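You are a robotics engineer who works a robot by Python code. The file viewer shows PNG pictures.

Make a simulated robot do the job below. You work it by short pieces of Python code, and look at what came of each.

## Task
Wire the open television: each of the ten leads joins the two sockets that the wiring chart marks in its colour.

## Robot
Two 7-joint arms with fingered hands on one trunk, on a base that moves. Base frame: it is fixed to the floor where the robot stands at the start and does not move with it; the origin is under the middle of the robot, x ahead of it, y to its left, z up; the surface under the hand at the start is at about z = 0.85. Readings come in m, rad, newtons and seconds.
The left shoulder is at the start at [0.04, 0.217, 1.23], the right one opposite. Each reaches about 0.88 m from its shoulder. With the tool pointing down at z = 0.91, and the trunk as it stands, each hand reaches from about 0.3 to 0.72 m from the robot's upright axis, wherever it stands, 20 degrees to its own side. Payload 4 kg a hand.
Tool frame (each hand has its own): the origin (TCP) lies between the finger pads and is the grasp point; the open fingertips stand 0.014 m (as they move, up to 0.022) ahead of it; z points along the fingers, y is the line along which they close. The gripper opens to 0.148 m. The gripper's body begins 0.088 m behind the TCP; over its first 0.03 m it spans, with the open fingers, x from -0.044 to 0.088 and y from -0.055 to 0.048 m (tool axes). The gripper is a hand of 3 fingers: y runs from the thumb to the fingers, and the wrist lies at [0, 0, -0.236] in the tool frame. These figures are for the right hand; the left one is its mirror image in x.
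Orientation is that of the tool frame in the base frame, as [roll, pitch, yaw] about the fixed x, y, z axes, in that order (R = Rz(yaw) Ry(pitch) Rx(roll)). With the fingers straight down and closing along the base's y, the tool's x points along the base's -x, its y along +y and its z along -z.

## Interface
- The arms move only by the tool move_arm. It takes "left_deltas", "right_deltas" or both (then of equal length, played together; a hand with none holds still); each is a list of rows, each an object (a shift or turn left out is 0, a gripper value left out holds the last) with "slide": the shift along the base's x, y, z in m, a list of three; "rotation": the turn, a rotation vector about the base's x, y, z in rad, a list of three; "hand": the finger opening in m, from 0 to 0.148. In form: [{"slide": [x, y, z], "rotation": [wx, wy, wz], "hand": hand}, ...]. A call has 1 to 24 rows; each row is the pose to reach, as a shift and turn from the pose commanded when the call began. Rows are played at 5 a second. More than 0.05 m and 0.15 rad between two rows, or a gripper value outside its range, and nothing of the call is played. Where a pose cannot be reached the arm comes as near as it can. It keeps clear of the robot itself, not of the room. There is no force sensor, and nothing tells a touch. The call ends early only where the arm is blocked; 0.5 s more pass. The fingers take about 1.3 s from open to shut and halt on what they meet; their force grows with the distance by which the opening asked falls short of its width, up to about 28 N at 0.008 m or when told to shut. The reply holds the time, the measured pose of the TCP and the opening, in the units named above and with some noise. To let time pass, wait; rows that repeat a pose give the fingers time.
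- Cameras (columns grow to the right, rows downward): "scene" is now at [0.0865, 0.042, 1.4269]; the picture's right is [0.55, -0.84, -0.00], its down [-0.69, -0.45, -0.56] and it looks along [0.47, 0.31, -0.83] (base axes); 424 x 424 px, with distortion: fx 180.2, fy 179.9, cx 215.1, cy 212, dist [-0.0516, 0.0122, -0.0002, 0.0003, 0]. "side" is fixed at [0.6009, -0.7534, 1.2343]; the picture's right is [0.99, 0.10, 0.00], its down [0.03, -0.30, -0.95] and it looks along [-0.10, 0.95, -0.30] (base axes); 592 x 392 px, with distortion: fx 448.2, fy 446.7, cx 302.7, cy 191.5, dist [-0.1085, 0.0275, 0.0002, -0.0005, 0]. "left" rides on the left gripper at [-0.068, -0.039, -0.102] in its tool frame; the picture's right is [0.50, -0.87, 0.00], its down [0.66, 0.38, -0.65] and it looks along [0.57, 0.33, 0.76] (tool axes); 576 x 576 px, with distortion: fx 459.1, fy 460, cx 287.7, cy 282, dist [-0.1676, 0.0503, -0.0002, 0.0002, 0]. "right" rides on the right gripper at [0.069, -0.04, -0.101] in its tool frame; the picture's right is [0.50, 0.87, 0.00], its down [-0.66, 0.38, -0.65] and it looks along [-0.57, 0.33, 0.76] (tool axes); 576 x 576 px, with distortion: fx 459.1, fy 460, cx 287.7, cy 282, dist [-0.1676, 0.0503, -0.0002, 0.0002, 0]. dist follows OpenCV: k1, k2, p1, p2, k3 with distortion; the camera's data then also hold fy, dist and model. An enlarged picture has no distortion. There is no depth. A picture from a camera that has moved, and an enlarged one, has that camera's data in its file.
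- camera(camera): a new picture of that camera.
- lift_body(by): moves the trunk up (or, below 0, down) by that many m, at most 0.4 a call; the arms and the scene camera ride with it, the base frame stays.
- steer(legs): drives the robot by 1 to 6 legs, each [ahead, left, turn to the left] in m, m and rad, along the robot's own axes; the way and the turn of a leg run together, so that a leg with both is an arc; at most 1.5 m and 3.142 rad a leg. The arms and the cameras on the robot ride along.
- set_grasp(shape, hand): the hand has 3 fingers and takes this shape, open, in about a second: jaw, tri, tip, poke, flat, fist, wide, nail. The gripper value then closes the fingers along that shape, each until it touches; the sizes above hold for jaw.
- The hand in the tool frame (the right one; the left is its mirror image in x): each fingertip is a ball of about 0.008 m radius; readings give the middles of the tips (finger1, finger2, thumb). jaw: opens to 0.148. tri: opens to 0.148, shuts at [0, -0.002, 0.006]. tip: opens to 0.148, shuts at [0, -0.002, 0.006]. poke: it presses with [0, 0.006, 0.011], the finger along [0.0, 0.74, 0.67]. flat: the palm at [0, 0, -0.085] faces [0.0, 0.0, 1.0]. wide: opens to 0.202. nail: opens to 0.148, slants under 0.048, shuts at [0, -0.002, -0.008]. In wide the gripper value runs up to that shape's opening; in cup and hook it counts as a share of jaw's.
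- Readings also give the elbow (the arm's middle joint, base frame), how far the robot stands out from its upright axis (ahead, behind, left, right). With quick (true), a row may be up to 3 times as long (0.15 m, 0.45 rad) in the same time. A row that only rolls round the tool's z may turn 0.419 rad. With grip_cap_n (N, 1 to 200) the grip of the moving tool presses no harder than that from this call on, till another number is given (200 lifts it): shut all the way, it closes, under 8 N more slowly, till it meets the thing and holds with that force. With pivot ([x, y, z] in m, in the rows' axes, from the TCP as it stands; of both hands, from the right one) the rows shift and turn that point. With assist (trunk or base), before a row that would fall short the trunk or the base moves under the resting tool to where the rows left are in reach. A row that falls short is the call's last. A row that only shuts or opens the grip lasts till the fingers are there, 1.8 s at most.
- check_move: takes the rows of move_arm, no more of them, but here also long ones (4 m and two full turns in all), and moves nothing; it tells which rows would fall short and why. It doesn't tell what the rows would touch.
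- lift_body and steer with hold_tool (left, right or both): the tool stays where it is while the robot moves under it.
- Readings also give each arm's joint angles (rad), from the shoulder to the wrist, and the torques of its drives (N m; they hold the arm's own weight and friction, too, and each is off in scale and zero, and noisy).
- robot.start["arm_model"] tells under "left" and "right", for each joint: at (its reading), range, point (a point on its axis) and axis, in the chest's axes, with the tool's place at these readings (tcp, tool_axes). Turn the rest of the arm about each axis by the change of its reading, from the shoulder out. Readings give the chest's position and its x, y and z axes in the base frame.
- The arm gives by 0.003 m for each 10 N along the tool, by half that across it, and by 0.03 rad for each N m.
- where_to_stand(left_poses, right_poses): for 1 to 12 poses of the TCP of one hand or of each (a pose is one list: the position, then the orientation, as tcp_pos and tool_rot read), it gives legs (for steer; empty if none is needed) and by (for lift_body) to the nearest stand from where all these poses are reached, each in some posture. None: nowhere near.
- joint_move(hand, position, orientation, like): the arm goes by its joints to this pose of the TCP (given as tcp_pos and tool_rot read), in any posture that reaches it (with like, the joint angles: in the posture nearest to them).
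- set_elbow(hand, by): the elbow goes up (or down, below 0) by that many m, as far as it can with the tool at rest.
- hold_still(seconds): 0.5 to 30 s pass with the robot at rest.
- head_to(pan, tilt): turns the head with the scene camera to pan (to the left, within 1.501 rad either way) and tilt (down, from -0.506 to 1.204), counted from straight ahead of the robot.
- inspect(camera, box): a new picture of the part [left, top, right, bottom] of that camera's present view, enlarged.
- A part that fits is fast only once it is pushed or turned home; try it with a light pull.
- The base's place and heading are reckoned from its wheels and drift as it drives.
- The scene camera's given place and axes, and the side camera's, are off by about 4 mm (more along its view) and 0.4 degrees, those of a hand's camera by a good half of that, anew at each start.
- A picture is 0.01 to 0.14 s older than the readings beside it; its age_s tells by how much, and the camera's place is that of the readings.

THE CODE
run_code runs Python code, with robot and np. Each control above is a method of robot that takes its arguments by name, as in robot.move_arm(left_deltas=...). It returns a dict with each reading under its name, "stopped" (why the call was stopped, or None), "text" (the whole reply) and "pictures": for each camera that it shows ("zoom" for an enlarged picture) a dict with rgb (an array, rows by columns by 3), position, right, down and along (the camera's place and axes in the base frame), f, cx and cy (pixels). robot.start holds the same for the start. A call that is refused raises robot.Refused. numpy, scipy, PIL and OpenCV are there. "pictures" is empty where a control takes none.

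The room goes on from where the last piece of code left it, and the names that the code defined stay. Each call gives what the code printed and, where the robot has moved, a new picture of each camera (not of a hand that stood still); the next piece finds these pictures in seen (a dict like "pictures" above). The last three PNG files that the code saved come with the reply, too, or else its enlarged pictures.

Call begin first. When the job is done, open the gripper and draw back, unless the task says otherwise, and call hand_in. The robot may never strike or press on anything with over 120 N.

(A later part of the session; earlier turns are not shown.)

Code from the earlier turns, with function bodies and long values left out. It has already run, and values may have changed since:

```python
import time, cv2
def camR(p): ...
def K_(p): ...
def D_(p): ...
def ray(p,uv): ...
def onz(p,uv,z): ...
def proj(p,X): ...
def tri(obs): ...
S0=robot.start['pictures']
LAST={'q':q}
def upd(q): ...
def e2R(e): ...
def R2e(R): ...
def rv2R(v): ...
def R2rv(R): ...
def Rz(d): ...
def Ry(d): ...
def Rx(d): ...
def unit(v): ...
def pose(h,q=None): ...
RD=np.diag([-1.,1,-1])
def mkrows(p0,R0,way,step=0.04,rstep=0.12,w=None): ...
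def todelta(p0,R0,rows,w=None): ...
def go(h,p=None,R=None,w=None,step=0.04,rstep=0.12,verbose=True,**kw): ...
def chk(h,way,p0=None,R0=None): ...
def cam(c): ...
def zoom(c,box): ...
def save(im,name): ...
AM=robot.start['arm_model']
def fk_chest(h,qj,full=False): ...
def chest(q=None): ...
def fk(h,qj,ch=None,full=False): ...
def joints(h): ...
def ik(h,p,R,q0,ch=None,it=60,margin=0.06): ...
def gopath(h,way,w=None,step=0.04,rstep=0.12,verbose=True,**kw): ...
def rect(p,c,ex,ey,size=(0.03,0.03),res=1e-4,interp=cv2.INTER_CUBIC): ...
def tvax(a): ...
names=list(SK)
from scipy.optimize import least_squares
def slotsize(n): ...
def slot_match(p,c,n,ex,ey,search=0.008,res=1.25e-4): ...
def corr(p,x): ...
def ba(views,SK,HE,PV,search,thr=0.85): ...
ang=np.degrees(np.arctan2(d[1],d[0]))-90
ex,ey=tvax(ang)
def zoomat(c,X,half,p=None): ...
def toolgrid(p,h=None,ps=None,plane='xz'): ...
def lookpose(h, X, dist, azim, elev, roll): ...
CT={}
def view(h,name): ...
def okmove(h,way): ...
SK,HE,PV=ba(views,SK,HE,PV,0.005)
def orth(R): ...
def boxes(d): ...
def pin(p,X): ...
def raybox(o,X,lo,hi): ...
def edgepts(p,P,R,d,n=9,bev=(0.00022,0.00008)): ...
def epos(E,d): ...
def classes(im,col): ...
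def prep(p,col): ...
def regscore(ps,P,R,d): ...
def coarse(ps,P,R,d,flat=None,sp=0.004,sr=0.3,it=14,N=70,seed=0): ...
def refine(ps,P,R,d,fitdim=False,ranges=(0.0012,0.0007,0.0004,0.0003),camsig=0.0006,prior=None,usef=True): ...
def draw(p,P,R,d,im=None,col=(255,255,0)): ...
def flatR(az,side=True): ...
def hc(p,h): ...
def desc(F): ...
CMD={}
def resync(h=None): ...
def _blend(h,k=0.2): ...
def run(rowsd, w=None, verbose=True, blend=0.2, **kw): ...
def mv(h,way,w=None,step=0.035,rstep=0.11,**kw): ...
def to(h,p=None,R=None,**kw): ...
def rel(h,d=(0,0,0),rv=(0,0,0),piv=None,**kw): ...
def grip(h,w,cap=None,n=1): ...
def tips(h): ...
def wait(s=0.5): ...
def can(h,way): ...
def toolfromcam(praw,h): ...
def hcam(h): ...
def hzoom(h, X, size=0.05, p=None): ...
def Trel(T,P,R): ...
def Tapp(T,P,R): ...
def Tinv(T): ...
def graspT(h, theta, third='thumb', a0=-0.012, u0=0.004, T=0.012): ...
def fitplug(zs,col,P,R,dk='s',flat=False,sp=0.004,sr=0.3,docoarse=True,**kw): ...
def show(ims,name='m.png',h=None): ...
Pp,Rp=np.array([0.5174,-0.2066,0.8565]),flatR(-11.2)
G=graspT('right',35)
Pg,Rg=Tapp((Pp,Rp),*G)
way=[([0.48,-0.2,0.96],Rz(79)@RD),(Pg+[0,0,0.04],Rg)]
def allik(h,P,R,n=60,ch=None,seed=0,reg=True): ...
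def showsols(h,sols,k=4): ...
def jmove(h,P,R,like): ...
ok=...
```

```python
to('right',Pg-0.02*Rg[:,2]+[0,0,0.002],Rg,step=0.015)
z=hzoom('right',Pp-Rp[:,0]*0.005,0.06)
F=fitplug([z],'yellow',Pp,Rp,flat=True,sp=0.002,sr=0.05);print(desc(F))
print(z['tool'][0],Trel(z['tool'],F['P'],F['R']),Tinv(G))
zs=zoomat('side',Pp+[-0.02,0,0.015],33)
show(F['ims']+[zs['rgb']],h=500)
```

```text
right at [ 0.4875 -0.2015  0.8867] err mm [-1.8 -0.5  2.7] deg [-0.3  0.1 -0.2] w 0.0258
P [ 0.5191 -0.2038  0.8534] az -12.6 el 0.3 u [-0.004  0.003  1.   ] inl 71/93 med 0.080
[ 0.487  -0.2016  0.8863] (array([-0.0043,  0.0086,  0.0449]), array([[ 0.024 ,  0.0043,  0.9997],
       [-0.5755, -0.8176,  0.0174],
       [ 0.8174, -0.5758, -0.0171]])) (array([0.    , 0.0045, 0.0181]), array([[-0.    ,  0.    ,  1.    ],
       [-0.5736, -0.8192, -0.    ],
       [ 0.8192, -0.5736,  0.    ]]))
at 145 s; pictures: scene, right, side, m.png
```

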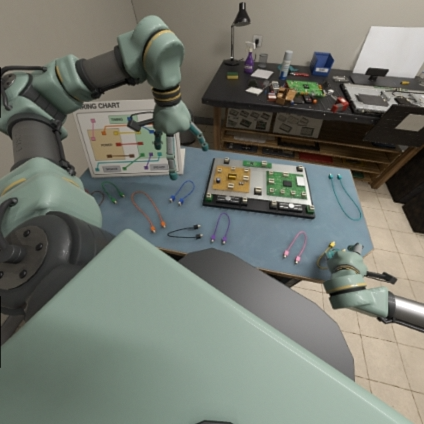

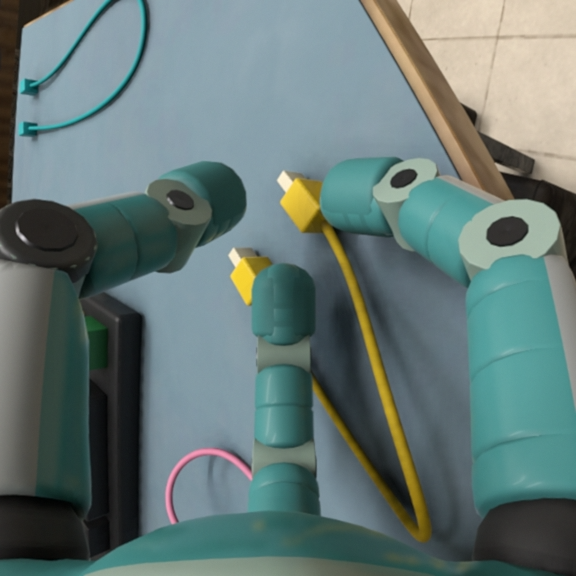

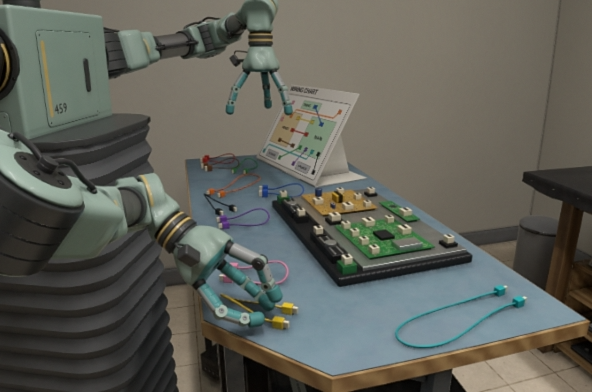

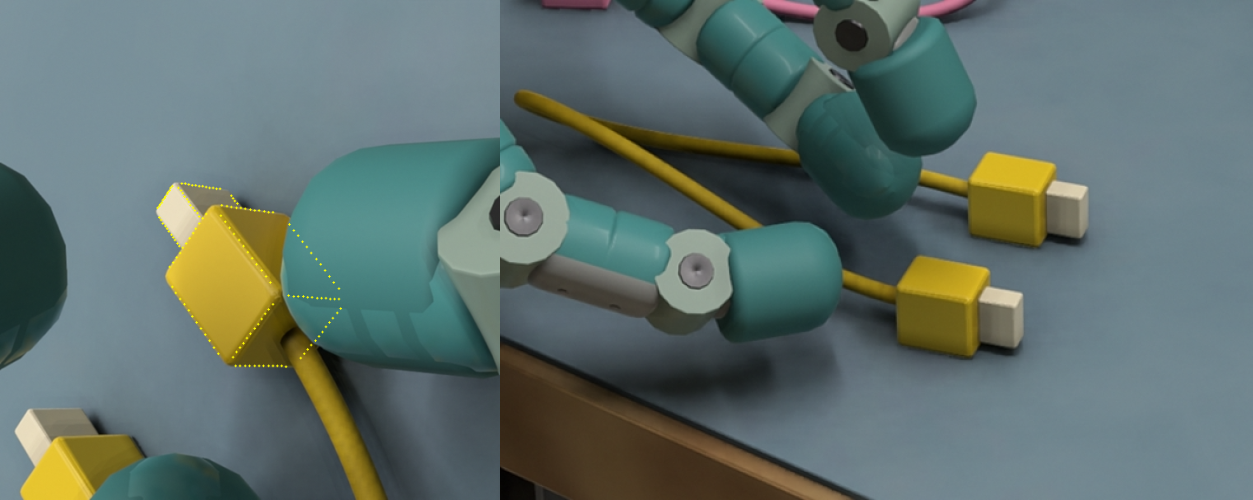

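```python
def pnp_slots(zs,x0=np.zeros(6),search=0.006,thr=0.8,sig=(0.004,0.008),only=None):
    x=x0.copy()
    for s_ in(search,0.002):
        obs=[]
        for z in zs:
            p=corr(z,x);H,W=z['rgb'].shape[:2]
            for n in only or names:
                if (SK[n]-p['position'])@p['along']<0.03:continue
                u=proj(p,SK[n])
                if not(5<u[0]<W-5 and 5<u[1]<H-5):continue
                mx,uv,X=slot_match(p,SK[n],n,ex,ey,s_)
                if mx>thr:obs.append((z,n,uv))
        if not obs:return x,0,9
        def f(x):
            r=[(proj(corr(z,x),SK[n])-uv)/z['f']*np.linalg.norm(SK[n]-z['position'])/0.00012 for z,n,uv in obs]
            return np.r_[np.concatenate(r),x[:3]/sig[0],x[3:]/sig[1]]
        s=least_squares(f,x,loss='soft_l1',x_scale=1e-3);x=s.x
    return x,[o[1] for o in obs],float(np.median(abs(s.fun[:-6]))*0.12)
zs=[zoom('side',[265,170,405,262]),zoom('side',[320,195,470,294])]
XS,n,e=pnp_slots(zs,search=0.012,thr=0.75);print(XS,n,e)
def szoom(X,size=0.09):
    p=corr(S0['side'],XS);uv=proj(p,X);hy=max(33,size/2*p['f']/np.linalg.norm(X-p['position']));hx=hy*592/392
    u=np.clip(uv[0],hx,592-hx);v=np.clip(uv[1],hy,392-hy);return corr(zoom('side',[u-hx,v-hy,u+hx,v+hy]),XS)
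def flatprior(z0=0.8565,sz=0.0004,sr=0.01):
    def f(P,R):
        k=1 if abs(R[2,1])>abs(R[2,2]) else 2
        return np.r_[(P[2]-z0)/sz*3,R[:2,k]/sr]
    return f
z=hzoom('right',Pp-Rp[:,0]*0.005,0.06);z2=szoom(Pp)
F=fitplug([z,z2],'yellow',Pp,Rp,flat=True,sp=0.002,sr=0.05);print(desc(F),F['off'])
F1=fitplug([z],'yellow',Pp,Rp,flat=True,sp=0.002,sr=0.05,prior=flatprior(),camsig=1e-5);print(desc(F1))
Pp=F['P']+F['off'][0];Rp=flatR(-11.5)
Pg,Rg=Tapp((Pp,Rp),*G)
d=Pg-z['tool'][0];print(d)
rel('right',d*0.5,R2rv(Rg@z['tool'][1].T),step=0.01);rel('right',d*0.5,step=0.005)
z=hzoom('right',Pp-Rp[:,0]*0.005,0.06);z2=szoom(Pp)
F=fitplug([z],'yellow',Pp,Rp,flat=True,sp=0.002,sr=0.05,camsig=1e-5);print(desc(F))
print(z['tool'][0],Trel(z['tool'],F['P'],F['R']),Tinv(G))
show(F['ims']+[z2['rgb']],h=500)
```

```text
[-0.0005 -0.0019 -0.003  -0.0012 -0.0007  0.002 ] ['blackB', 'purpleB', 'blackA', 'tealA', 'purpleA', 'greenA', 'brownB', 'redB', 'yellowB', 'tealB', 'greenB', 'brownA', 'redA', 'yellowA', 'orangeA', 'pinkA', 'pinkB', 'blackB', 'blackA', 'tealA', 'purpleA', 'greenA', 'brownB', 'redB', 'yellowB', 'blueB', 'orangeB', 'blueA', 'redA', 'yellowA'] 0.08650267219082787
P [ 0.5158 -0.2052  0.8568] az -10.4 el -1.4 u [ 0.018 -0.035  0.999] inl 175/237 med 0.085 [[ 0.0002 -0.     -0.    ]
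 [-0.0002  0.      0.    ]]
P [ 0.5175 -0.2046  0.8552] az -11.6 el -0.6 u [0.011 0.003 1.   ] inl 75/90 med 0.069
[ 0.0169 -0.0012 -0.0154]
right at [ 0.4961 -0.2023  0.8778] err mm [-1.3 -0.6  0.9] deg [ 0.  -0.1  0.1] w 0.0258
right at [ 0.5053 -0.203   0.8683] err mm [-0.5 -0.7 -0.9] deg [ 0.  -0.1  0.1] w 0.0258
P [ 0.5163 -0.2052  0.856 ] az -11.9 el -0.5 u [0.011 0.009 1.   ] inl 89/113 med 0.082
[ 0.5052 -0.2026  0.8691] (array([0.0004, 0.0042, 0.0169]), array([[ 0.0071, -0.0169,  0.9998],
       [-0.5668, -0.8238, -0.0099],
       [ 0.8238, -0.5666, -0.0155]])) (array([0.    , 0.0045, 0.0181]), array([[-0.    ,  0.    ,  1.    ],
       [-0.5736, -0.8192, -0.    ],
       [ 0.8192, -0.5736,  0.    ]]))
at 148 s; pictures: scene, right, side, m.png
```

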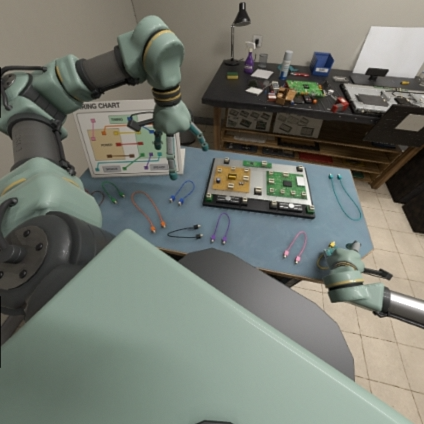

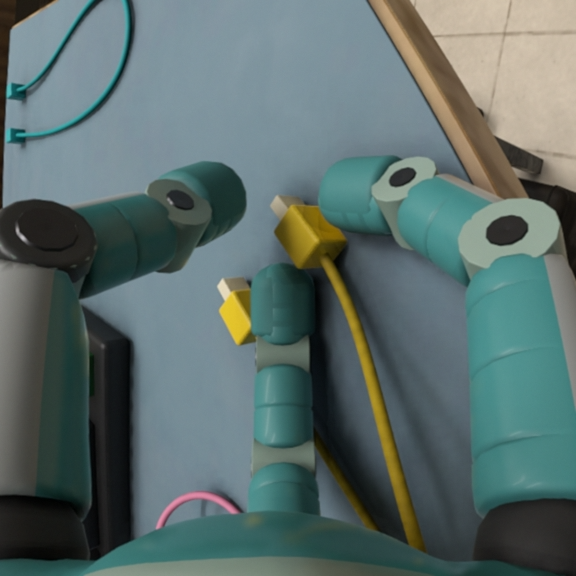

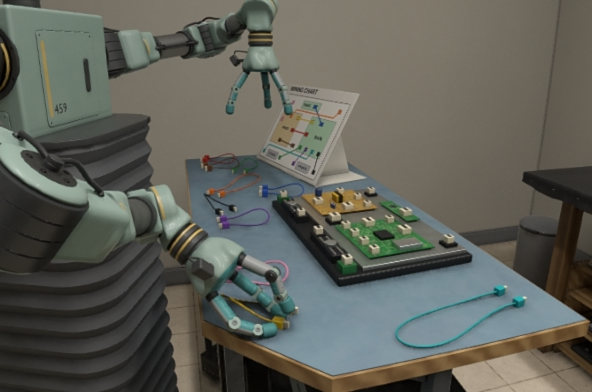

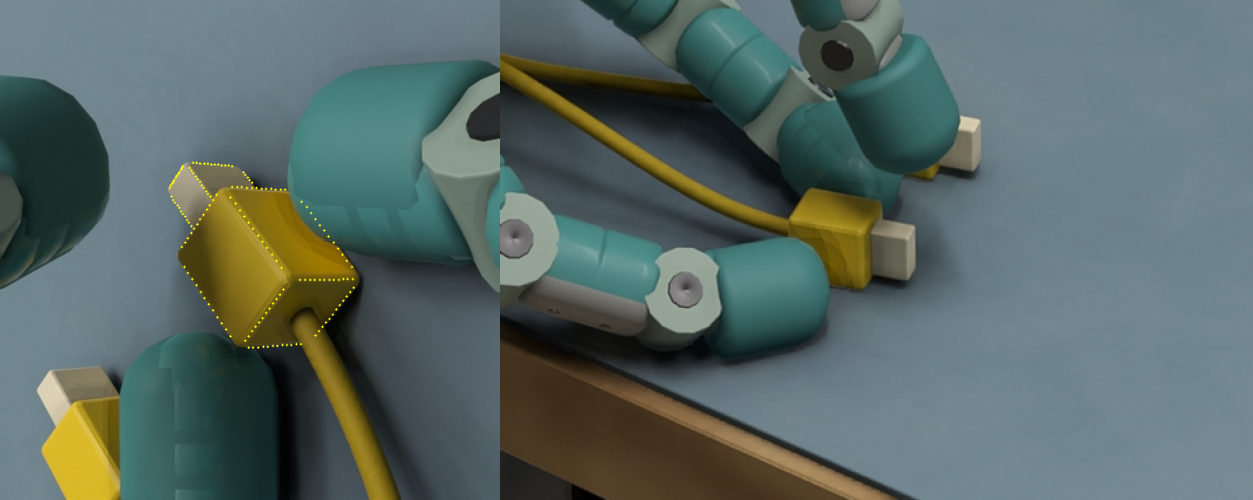

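```python
q=grip('right',0.0,cap=6)
print(q['right_width'],tips('right'),q['clock']);wait(1.0);print(LAST['q']['right_width'],tips('right'))
z=hzoom('right',Pp-Rp[:,0]*0.005,0.06);z2=szoom(Pp)
F=fitplug([z],'yellow',Pp,Rp,sp=0.002,sr=0.1,camsig=1e-5);print(desc(F))
print(z['tool'][0],Trel(z['tool'],F['P'],F['R']))
show(F['ims']+[z2['rgb']],h=500)
```

```text
0.0059 [[ 0.0119  0.0048  0.0064]
 [-0.0124  0.0047  0.0051]
 [ 0.0002 -0.0063  0.0047]] 149.3
0.0059 [[ 0.0119  0.0048  0.0064]
 [-0.0118  0.0045  0.0058]
 [ 0.0008 -0.0063  0.0029]]
P [ 0.521  -0.2021  0.8476] az -18.4 el -19.4 u [0.383 0.129 0.915] inl 25/33 med 0.084
[ 0.5055 -0.2026  0.8688] (array([-0.0034,  0.0086,  0.0246]), array([[ 0.1151, -0.2082,  0.9713],
       [-0.2664, -0.9484, -0.1717],
       [ 0.957 , -0.239 , -0.1646]]))
at 150 s; pictures: scene, right, side, m.png
```

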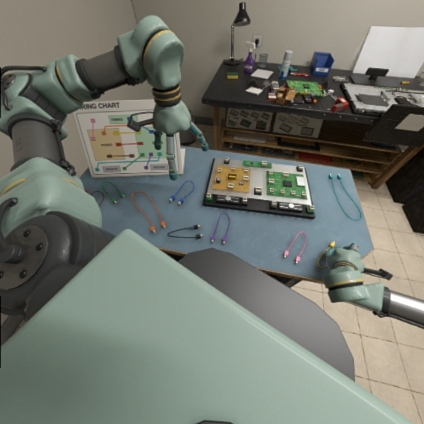

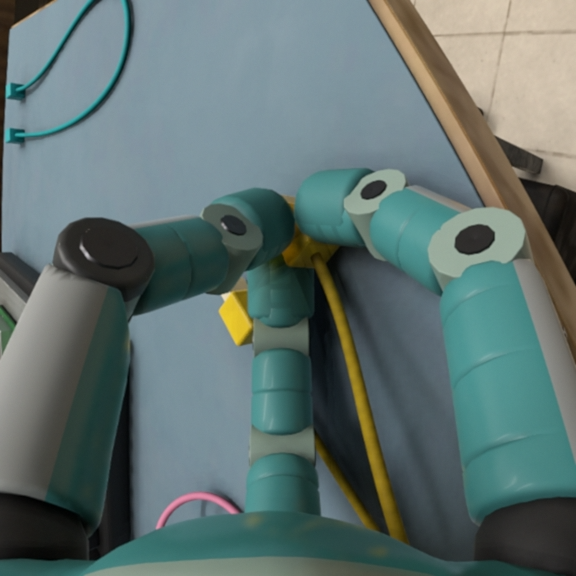

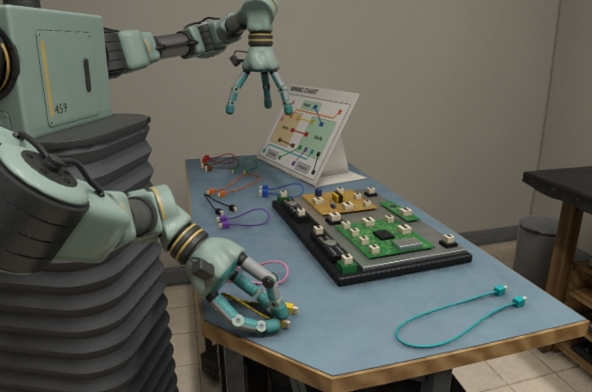

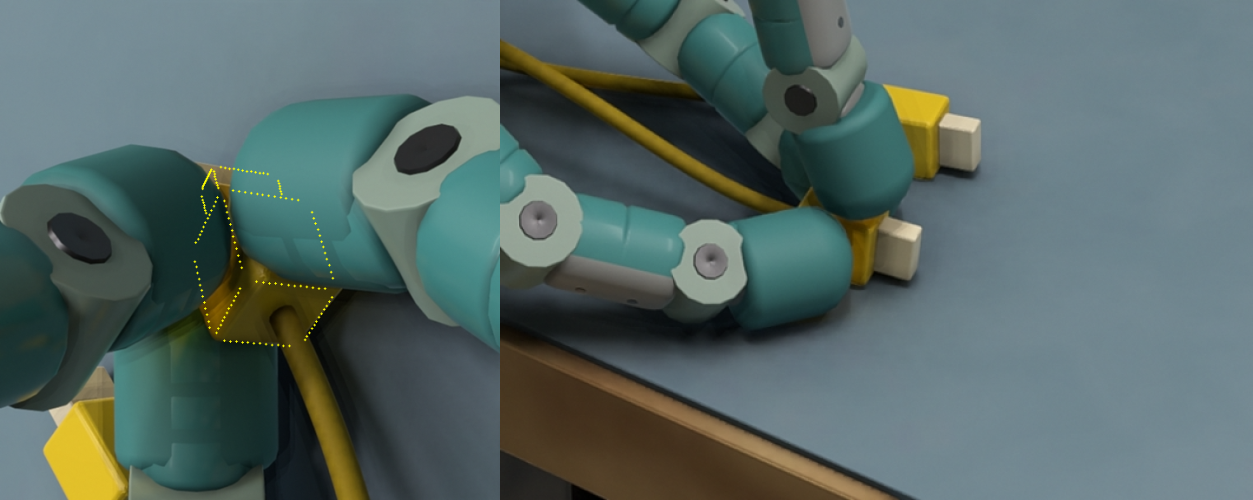

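```python
rel('right',[0,0,0.03],step=0.008)
print(tips('right'))
z1=szoom(pose('right')[0],0.12)
rel('right',[0,0,0.07],step=0.015)
z2=szoom(pose('right')[0]-[0.03,0,0.04],0.2)
rel('right',[0,0,0.12],step=0.02);wait(1)
z3=szoom(pose('right')[0]-[0.02,0,0.10],0.3)
print(tips('right'))
show([z1['rgb'],z2['rgb'],z3['rgb']])
```

```text
right at [ 0.5066 -0.2005  0.8991] err mm [ 0.8  1.8 -0.1] deg [0.1 0.1 0.2] w 0.0065
[[ 0.0119  0.0048  0.0064]
 [-0.0118  0.0045  0.0058]
 [ 0.0008 -0.0063  0.0029]]
right at [ 0.5057 -0.2032  0.968 ] err mm [-0.1 -0.9 -1.2] deg [0.1 0.1 0.2] w 0.0066
right at [ 0.5079 -0.2007  1.0889] err mm [ 2.1  1.6 -0.3] deg [0.1 0.1 0.2] w 0.0066
[[ 0.0113  0.0053  0.0055]
 [-0.0118  0.0045  0.0058]
 [-0.0003 -0.0068  0.0048]]
at 158 s; pictures: scene, right, side, m.png
```

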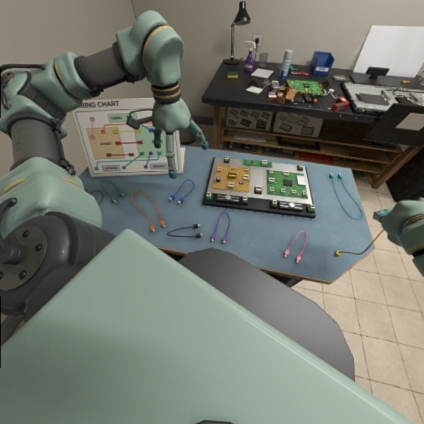

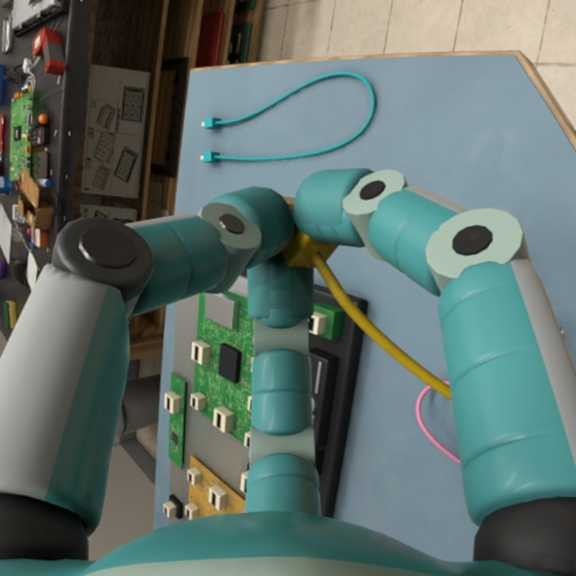

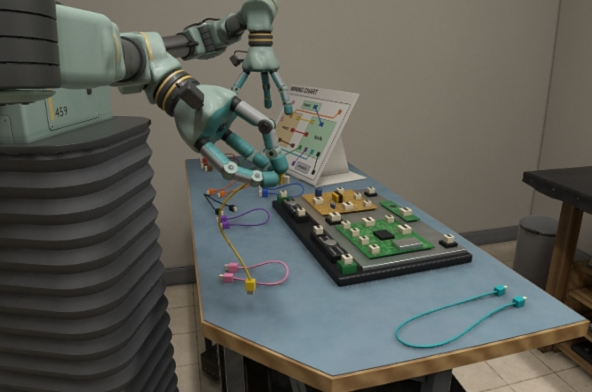

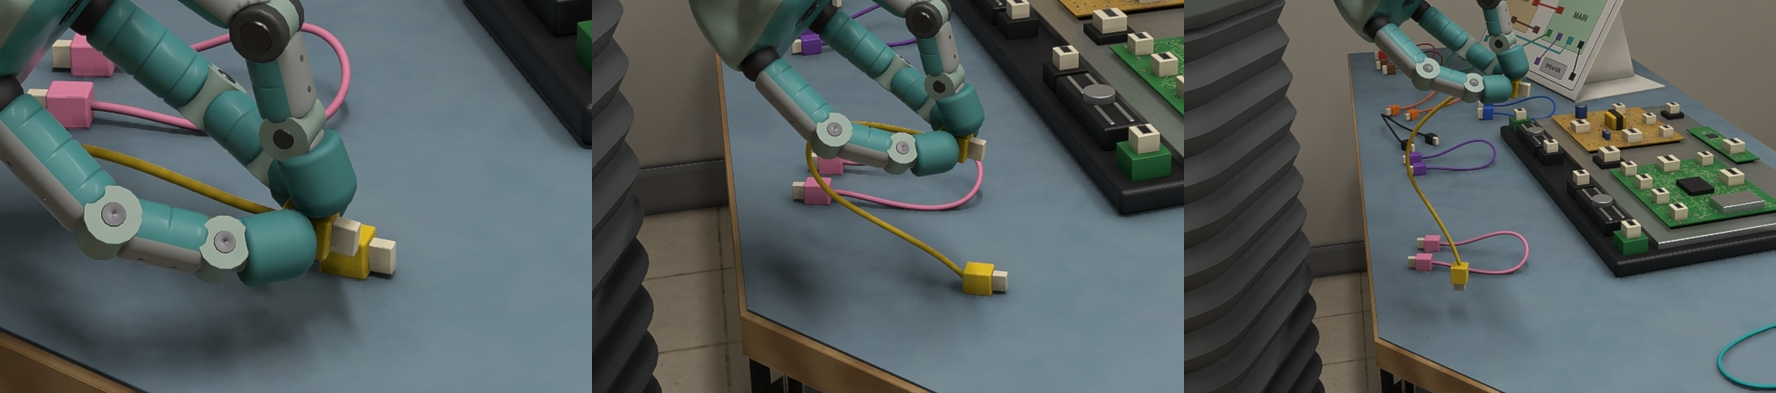

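```python
lib=r'''
OW=[np.eye(3),np.zeros(3)]   # world = OW[0]@odom+OW[1]
def pose(h,q=None):
    q=q or LAST['q']; return OW[0]@np.array(q[h+'_tcp_pos'])+OW[1],OW[0]@e2R(q[h+'_tool_rot'])
def chest(q=None):
    q=q or LAST['q'];return OW[0]@np.array(q['chest position'])+OW[1],OW[0]@orth(np.array(q['chest axes']).T)
def basepose():
    x,y,a=LAST['q']['robot x, y, heading'];P=OW[0]@np.array([x,y,0])+OW[1];return P[:2],np.degrees(a+R2rv(OW[0])[2])
def todelta(p0,R0,rows,w=None):
    out=[]
    for p,R in rows:
        d={'slide':[float(x) for x in OW[0].T@(p-p0)],'rotation':[float(x) for x in OW[0].T@R2rv(R@R0.T)]}
        if w is not None: d['hand']=float(w)
        out.append(d)
    return out
def tow(p,c):
    o=dict(p)
    if c=='side':
        for k in('position','right','down','along'):o[k]=S0['side'][k]
        return o
    o['position']=OW[0]@p['position']+OW[1]
    for k in('right','down','along'):o[k]=OW[0]@p[k]
    return o
def cam(c): return tow(robot.camera(camera=c)['pictures'][c],c)
def zoom(c,box): return tow(robot.inspect(camera=c,box=[int(round(b)) for b in box])['pictures']['zoom'],c)
def jmove(h,P,R,like):
    try:
        q=upd(robot.joint_move(hand=h,position=[float(x) for x in OW[0].T@(np.array(P)-OW[1])],orientation=R2e(OW[0].T@R),like=[float(x) for x in like]))
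        if q['stopped']:print('STOPPED',q['stopped']);resync(h)
        else:CMD[h]=(np.array(P,float),R)
        print(h,'jmove',joints(h),pose(h)[0]);return True
    except robot.Refused as e: print('refused',e);return False
RT=Rz(ang)
def W(x,y,z=0.): return RT@np.array([x,y,z],float)
def V(P): return (RT.T@np.array(P)).round(4)
def drive(x,y,head):
    # to TV-frame position x,y and heading (deg, TV frame): turn and translate as separate legs
    P,a=basepose();d=W(x,y)-np.r_[P,0];da=np.radians(head+ang-a);legs=[]
    if abs(da)>0.004:legs.append([0,0,float(da)])
    l=Rz(head+ang).T@d
    if np.linalg.norm(l)>0.003:legs.append([float(l[0]),float(l[1]),0])
    q=upd(robot.steer(legs=legs));resync();P,a=basepose();print('base',V(np.r_[P,0]),a-ang,q['stopped'])
def register(hs,search=0.012,apply=True):
    A=[];B=[];ya=[]
    for h in hs:
        p=hcam(h);x,n,e=pnp_slots([p],search=search,sig=(0.01,0.02))
        if not n or len(n)<4:print(h,'few',n);continue
        p2=corr(p,x);X=np.mean([SK[k] for k in n],0);dR=camR(p2)@camR(p).T
        Xo=p['position']+dR.T@(X-p2['position'])
        print(h,len(n),'e %.3f'%e,'shift',((X-Xo)*1000).round(1),'rot',np.degrees(R2rv(dR)).round(2));A.append(Xo);B.append(X);ya.append(R2rv(dR)[2])
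    if A and apply:
        dR=rv2R([0,0,np.mean(ya)]);t=np.mean(B,0)-dR@np.mean(A,0);t[2]=0
        OW[0],OW[1]=dR@OW[0],dR@OW[1]+t
        for h in CMD:CMD[h]=(dR@CMD[h][0]+t,dR@CMD[h][1])
'''
open('lib3.py','w').write(lib);exec(lib)
rel('right',[0,0,0.08],step=0.02)
print(V(pose('right')[0]),V(pose('left')[0]))
drive(-0.008,-0.10,0)
q=upd(robot.head_to(pan=0,tilt=0.85))
print(V(pose('right')[0]),V(pose('left')[0]))
```

```text
right at [ 0.5068 -0.2001  1.167 ] err mm [ 1.   2.2 -2.2] deg [0.1 0.1 0.2] w 0.0058
[ 0.377  -0.3934  1.167 ] [0.4995 0.1679 1.0989]
base [-0.0097 -0.1013  0.    ] -0.6075210262838979 None
[ 0.4955 -0.3053  1.1668] [0.3792 0.256  1.0995]
at 165 s; pictures: scene, right, left, side
```

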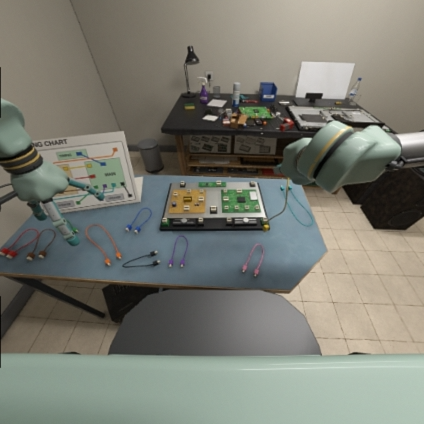

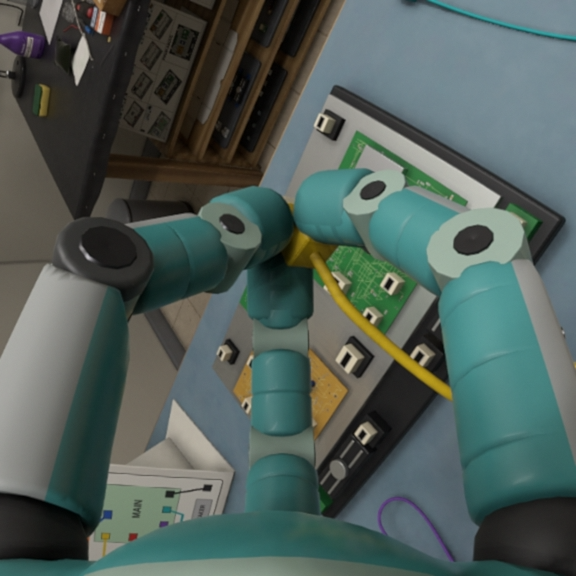

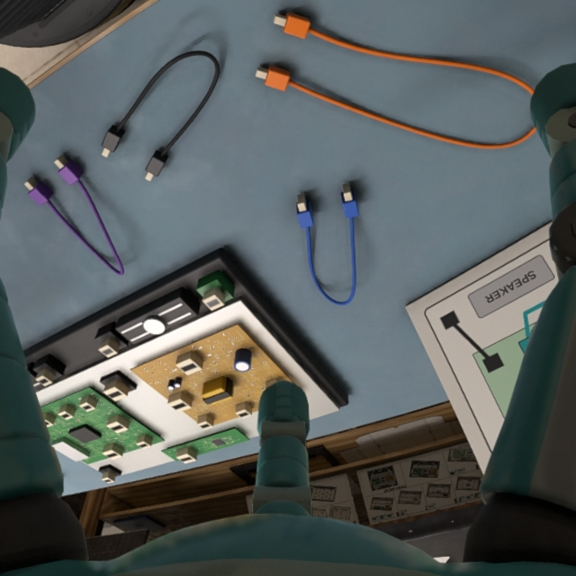

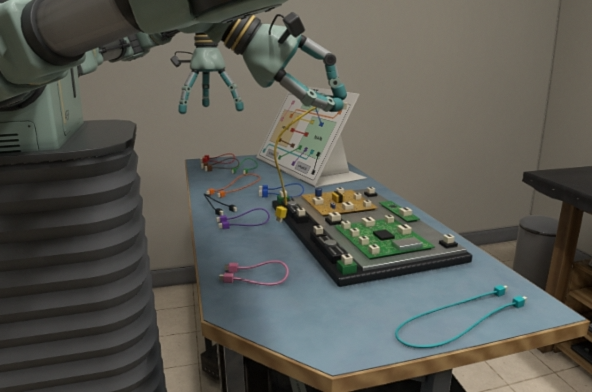

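```python
register(['left','right'])
Pr,Rr=CMD['right']
to('right',W(0.49,-0.16,1.20),None,step=0.02);wait(1.5)
sc=cam('scene');sd=corr(cam('side'),XS)
def findhang(col,guess,pics,rad=0.06):
    # crude: cream tongue + body colour blob nearest guess
    obs=[]
    for p in pics:
        b,c,f=classes(p['rgb'],col);uv=proj(p,guess);r=rad*p['f']/np.linalg.norm(guess-p['position'])
        k=max(3,int(0.008*p['f']/np.linalg.norm(guess-p['position'])))
        m=cv2.morphologyEx(b.astype('u1'),cv2.MORPH_OPEN,np.ones((k,k),'u1'))
        n,lab,st,ce=cv2.connectedComponentsWithStats(m)
        if n<2:print('none');continue
        i=1+np.argmin(np.linalg.norm(ce[1:]-uv,axis=1));obs.append((p,ce[i]))
    return tri(obs) if len(obs)>1 else obs
g=W(0.44,-0.14,1.0)
z2=szoom(g,0.16);z3=zoomat('scene',g,36,sc)
show([z2['rgb'],z3['rgb']]);print(findhang('yellow',g,[z2,z3]))
```

```text
left 14 e 0.069 shift [0.9 1.1 0.8] rot [ 0.1  -0.01  0.06]
right 6 e 0.062 shift [-2.1 -1.   0.1] rot [-0.16  0.11  0.18]
right at [0.5114 0.0585 1.2005] err mm [-0.7 -0.6  0.5] deg [0.2 0.1 0.1] w 0.0061
(array([0.4654, 0.0672, 1.0054]), [0.00017902145577961676, 0.00017902145577960432])
at 176 s; pictures: scene, right, side, m.png
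```

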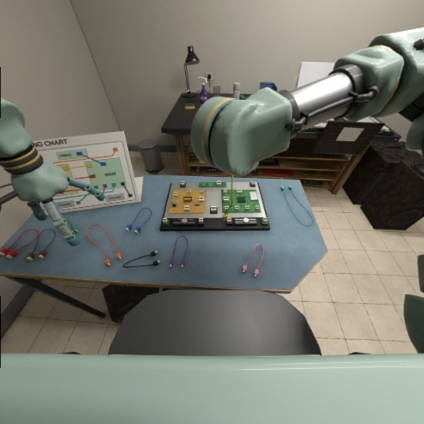

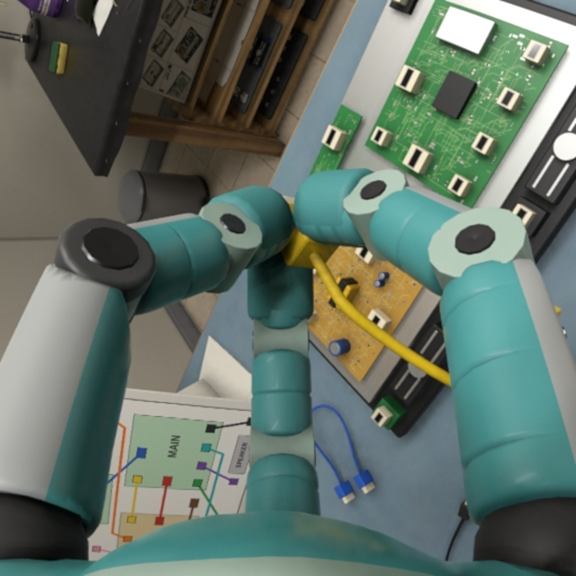

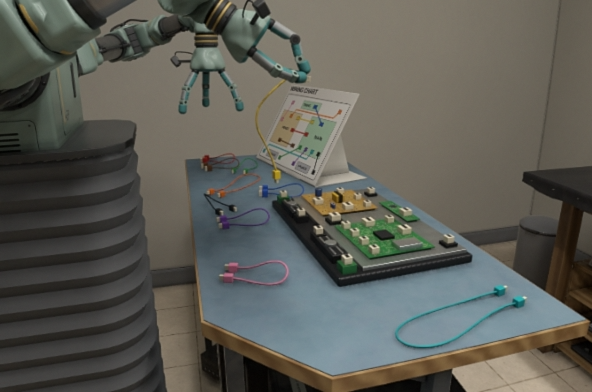

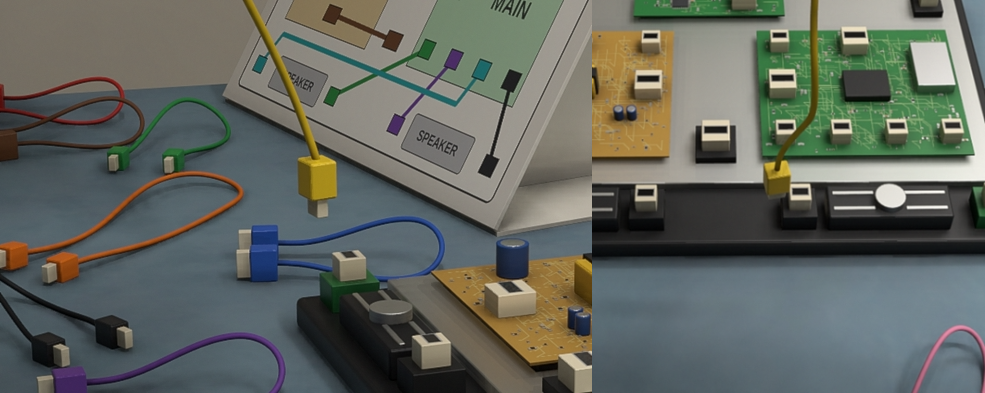

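```python
def hangR(saz):
    a=np.array([0,0,-1.]);s=Rz(ang+saz)@np.array([1.,0,0]);return np.stack([a,np.cross(s,a),s],1)
def saz(R): s=RT.T@R[:,2];return np.degrees(np.arctan2(s[1],s[0]))
def fithang(zs,col,C,dk='s',starts=(0,45,90,135),sp=0.003):
    best=None
    for a0 in starts:
        F=fitplug(zs,col,np.array(C)-[0,0,0.008],hangR(a0),dk,sp=sp,sr=0.2)
        F['sc']=F['inl']
        if best is None or F['sc']>best['sc']:best=F
    return best
def hdesc(F):
    a=RT.T@F['R'][:,0];return 'P(tv) %s saz %.1f a %s inl %d/%d med %.3f'%(V(F['P']),saz(F['R']),a.round(3),F['inl'],F['n'],F['med'])
C=np.array([0.4654,0.0672,1.0054])
z2=szoom(C,0.05);z3=zoomat('scene',C,36,sc)
F=fithang([z2,z3],'yellow',C);print(hdesc(F),F['off'])
def airT(h,theta,third='f1',a0=-0.0115,s0=-0.0015,Wd=0.013):
    th=np.radians(theta);z=np.array([np.cos(th),0,-np.sin(th)]);e=np.array([np.sin(th),0,np.cos(th)])
    y=-e;R=np.stack([np.cross(y,z),y,z],1);r=(Wd/2+0.0062)/0.866
    P=np.array([a0,0,s0])+e*r/2-z*0.006
    if third!='thumb':
        sg=(1 if h=='right' else -1)*(1 if third=='f1' else -1)
        R=R@Rz(-120*sg)
    return P,R
GA=airT('left',28)
for az in(90,120,150,180):
    Pg,Rg=Tapp((F['P'],hangR(az)),*GA);print(az,V(Rg@np.array([-0.866,0.5,0])),V(Pg+Rg@CT['left'][0]),can('left',[(Pg-0.06*Rg[:,2],Rg),(Pg,Rg)]))
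show(F['ims'])
```

```text
P(tv) [ 0.4507 -0.1326  0.9978] saz -170.1 a [ 0.    -0.005 -1.   ] inl 116/219 med 0.142 [[ 0.0001  0.0001 -0.0001]
 [-0.0001 -0.0001  0.0001]]
90 [-0.      0.8829 -0.4695] [ 0.5189 -0.042   1.0826] (True, 'every row is in reach')
120 [-0.4415  0.7646 -0.4695] [ 0.4645 -0.0201  1.0826] (True, 'every row is in reach')
150 [-0.7646  0.4415 -0.4695] [ 0.4064 -0.0283  1.0826] (False, 'left hand would fall short: row 1 (row 1: the arm would meet the other arm; short by 0.006 m and 0.017 rad; another posture of the arm reaches the last pose; with assist the robot looks for a place from which the rows are in reach)')
180 [-0.8829 -0.     -0.4695] [ 0.3602 -0.0644  1.0826] (False, 'left hand would fall short: row 1, 2 (row 1: the arm would meet the other arm; short by 0.095 m and 0.175 rad; the last pose is in reach with the trunk moved by 0.05 m; with assist the robot looks for a place from which the rows are in reach)')
at 176 s; pictures: scene, side, m.png
```

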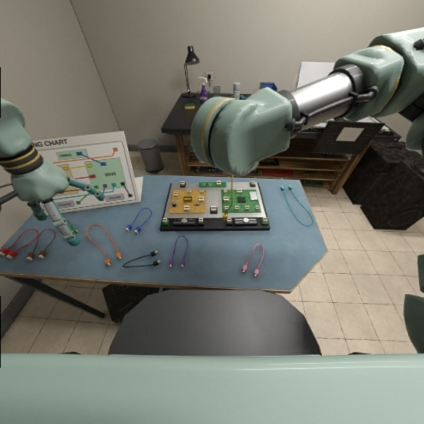

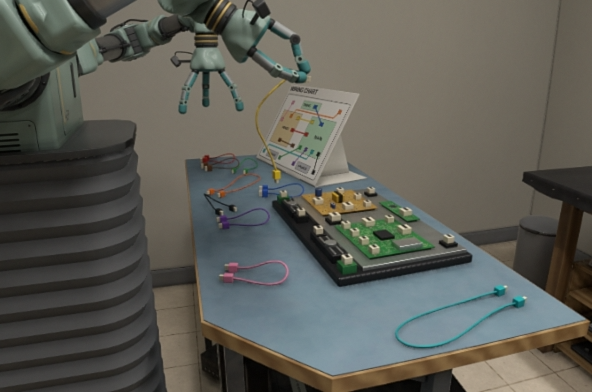

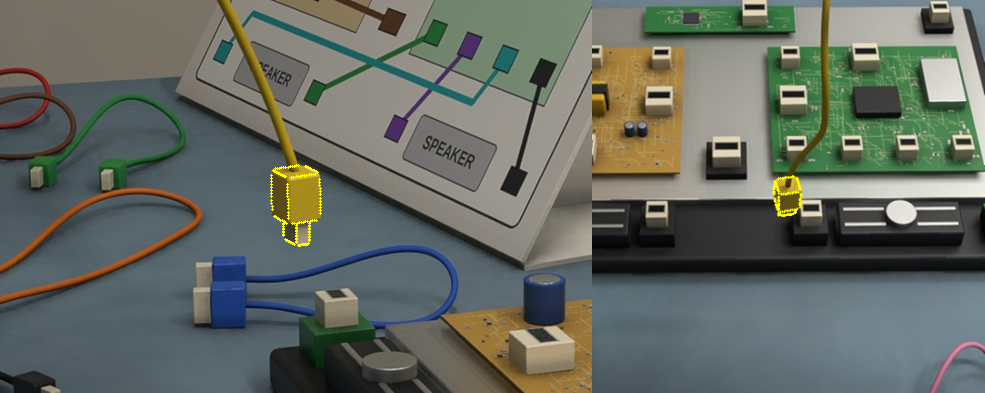

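```python
Ph=F['P'].copy()
Pg,Rg=Tapp((Ph,hangR(100)),*GA)
for w in(0.09,0.05):grip('left',w)
Pv=Pg-0.03*Rg[:,2]+0.03*hangR(100)[:,2]
way=[(Pv+W(0,0.08,0.03),Rg),(Pv,Rg)]
print(can('left',way));mv('left',way)
z=hzoom('left',Ph+[0,0,0.005],0.05);z2=szoom(Ph,0.05)
F=fithang([z,z2],'yellow',Ph+[0,0,0.008]);print(hdesc(F),F['off'])
show(F['ims'],h=500)
```

```text
(True, 'every row is in reach')
left at [0.4375 0.1053 1.0378] err mm [ 2.1 -5.1  0.2] deg [-0.3 -0.1 -0. ] w 0.05
P(tv) [ 0.4481 -0.1327  0.9986] saz 9.0 a [-0.01  -0.036 -0.999] inl 159/222 med 0.065 [[-0.0006 -0.0002 -0.0003]
 [ 0.0006  0.0002  0.0003]]
at 185 s; pictures: scene, left, side, m.png
```

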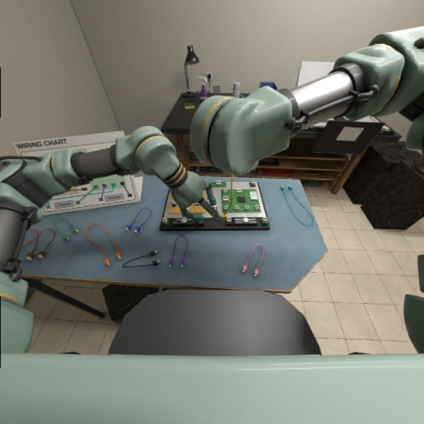

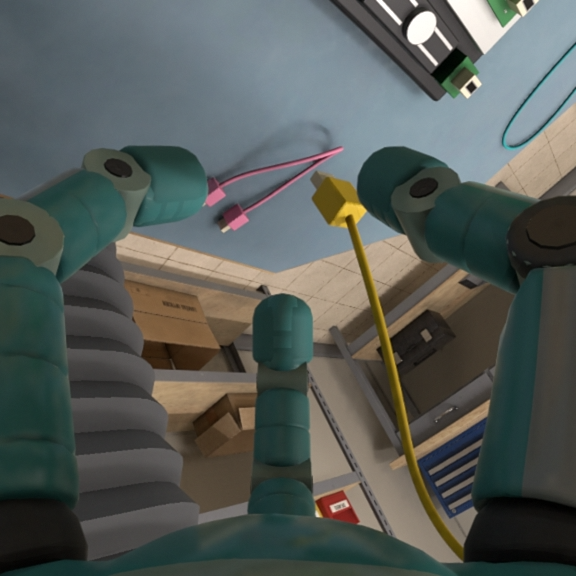

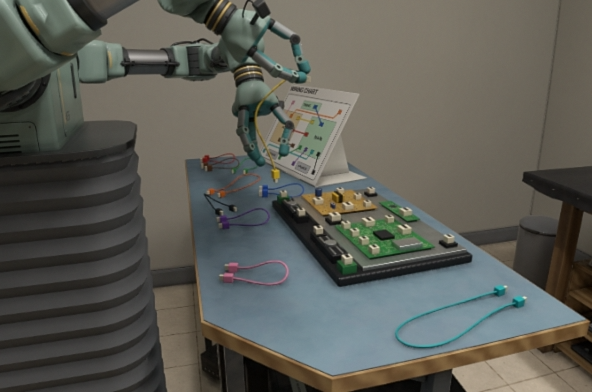

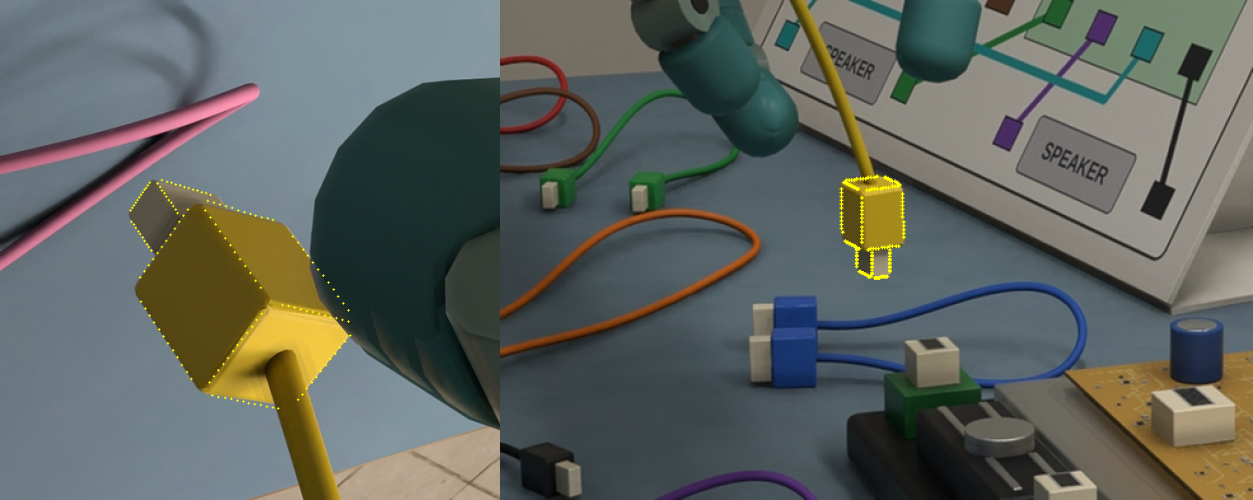

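```python
rel('left',W(0,0.025,0.0))
P0,R0=CMD['right']
way=[(Ph+Rz(a)@(P0-Ph),Rz(a)@R0) for a in(30,60,85)]
print(can('right',way))
mv('right',way,rstep=0.08);wait(2)
p=hcam('left')
z=hzoom('left',Ph+[0,0,0.005],0.07,p);z2=szoom(Ph,0.05)
C,_=findhang('yellow',Ph,[z,z2]);print(V(C))
F=fithang([z,z2],'yellow',C);print(hdesc(F),F['off'],joints('right'))
show(F['ims'],h=500)
```

```text
left at [0.4268 0.1314 1.0402] err mm [ 1.4 -0.6  2.6] deg [-0.2 -0.1  0.1] w 0.05
(True, 'every row is in reach')
right at [0.4779 0.1122 1.199 ] err mm [ 0.2 -1.6 -1.1] deg [ 0.1  0.4 -0.3] w 0.0059
none
Traceback (most recent call last):
  File "code33", line 9, in <module>
    C,_=findhang('yellow',Ph,[z,z2]);print(V(C))
    ^^^
ValueError: not enough values to unpack (expected 2, got 1)
at 192 s; pictures: scene, right, left, side, 262_zoom.png, 263_zoom.png
```

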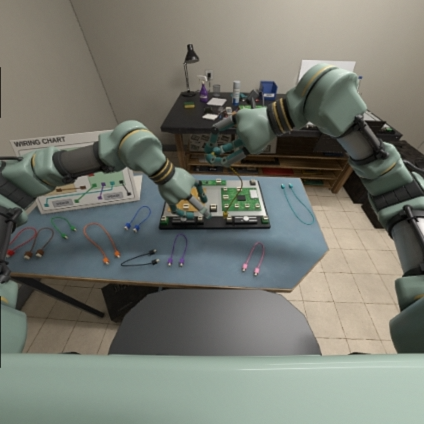

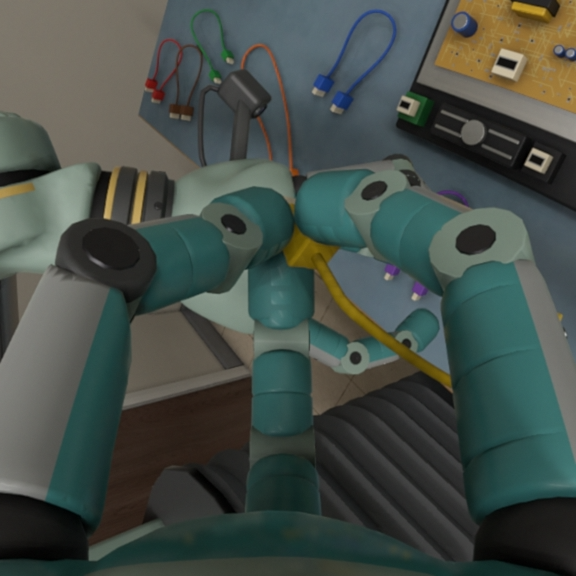

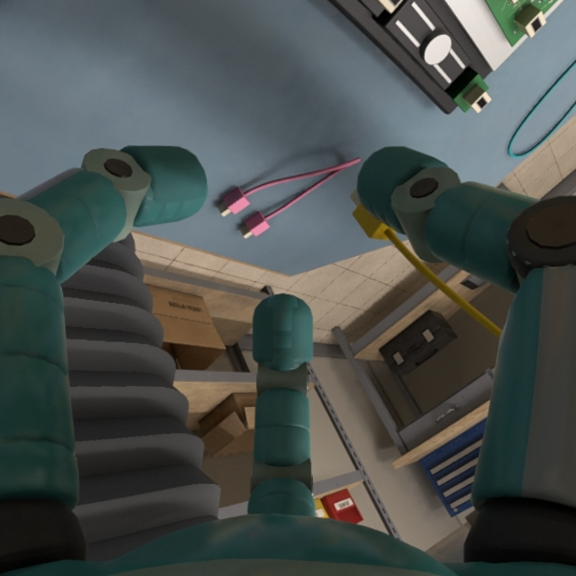

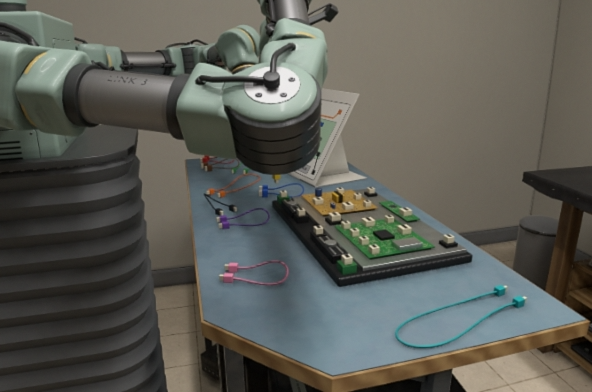

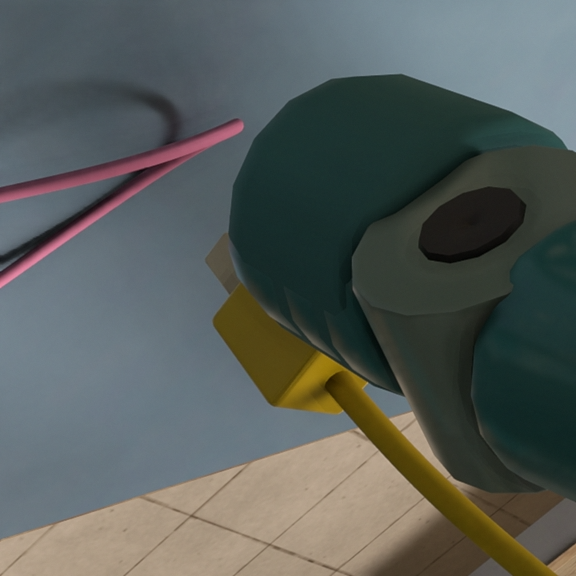

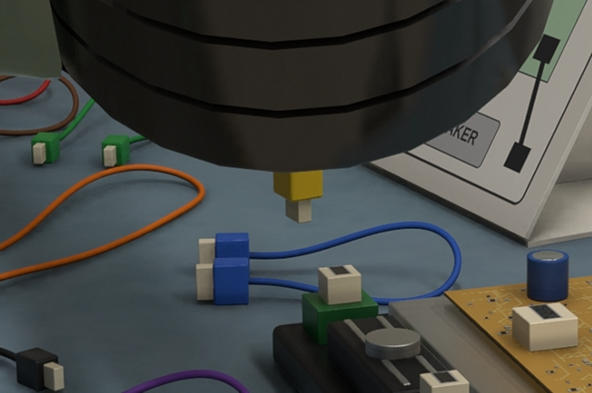

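```python
rel('left',W(0,-0.03,0.0),step=0.015)
z=hzoom('left',Ph+[0,0,0.005],0.05)
F=fithang([z],'yellow',Ph+[0,0,0.008]);print(hdesc(F),F['off'],joints('right'))
show(F['ims'],h=500)
```

```text
left at [0.4385 0.1045 1.0383] err mm [ 0.6 -0.3  0.7] deg [-0.2 -0.1  0. ] w 0.05
P(tv) [ 0.4483 -0.1398  0.9947] saz 10.4 a [ 0.015  0.002 -1.   ] inl 74/85 med 0.026 [[-0. -0. -0.]] [ 1.367  0.562 -0.845  1.977  2.    -1.477 -2.625]
at 195 s; pictures: scene, left, side, m.png
```

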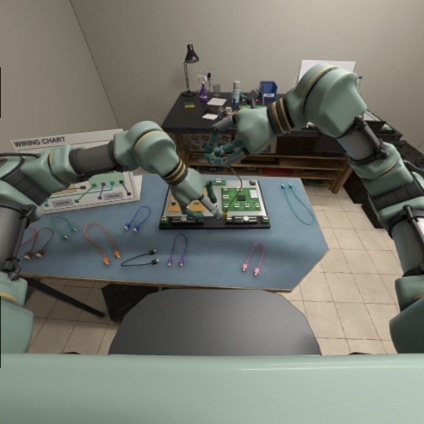

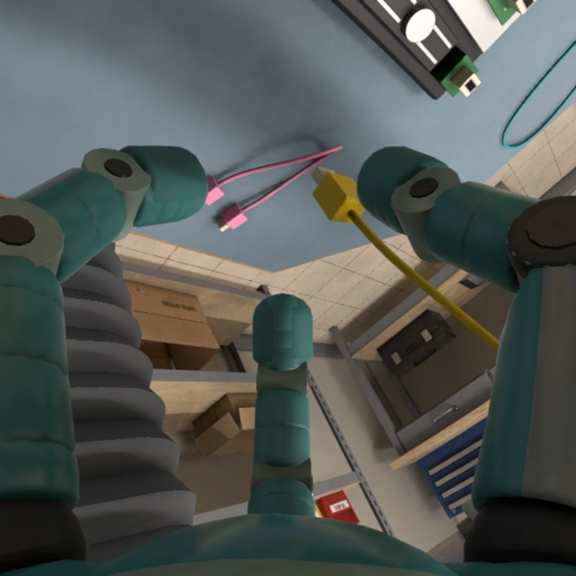

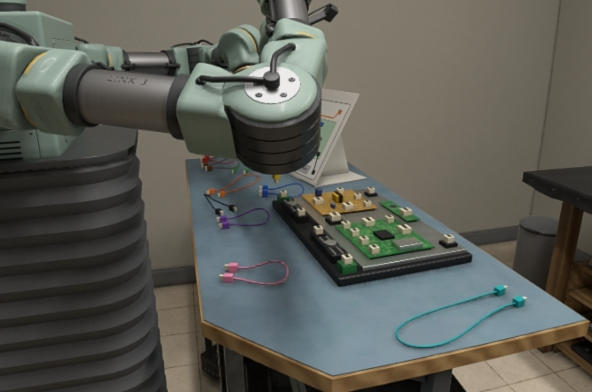

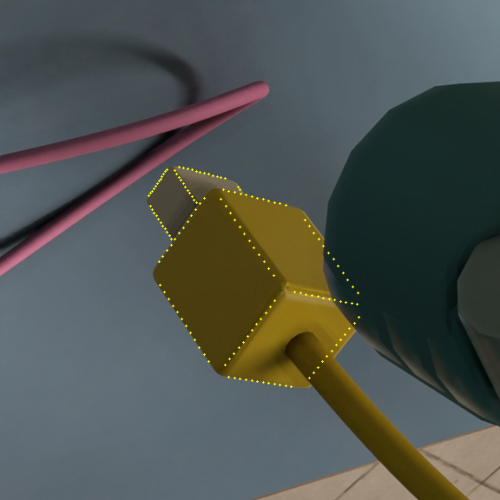

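```python
Ph=np.array([*F['P'][:2],0.9975])
Ph=W(0.4485,-0.135,0.9975)
def viewpose(Ph,az,G,back=0.03,out=0.03):
    Pg,Rg=Tapp((Ph,hangR(az)),*G);return Pg-back*Rg[:,2]+out*hangR(az)[:,2],Rg
way=[viewpose(Ph,100,GA,0.03,0.06)]+[viewpose(Ph,a,GA,0.03,0.06) for a in(130,160,190)]+[viewpose(Ph,190,GA)]
ok,t=can('left',way+[viewpose(Ph,190,GA,0,0)]);print(ok,t)
if ok:
    mv('left',way)
    z=hzoom('left',Ph+[0,0,0.005],0.05)
    F=fithang([z],'yellow',Ph+[0,0,0.008]);print(hdesc(F),F['off'],joints('left'))
    show(F['ims'],h=500)
```

```text
True every row is in reach
left at [0.4233 0.0331 1.0391] err mm [ 2.1 -1.9  1.8] deg [0.1 0.1 0.1] w 0.05
P(tv) [ 0.4641 -0.1446  0.9859] saz 10.6 a [-0.113  0.088 -0.99 ] inl 39/51 med 0.090 [[ 0.  0. -0.]] [ 1.73   0.017 -1.609  2.105 -2.621  2.224  2.501]
at 199 s; pictures: scene, left, side, m.png
```

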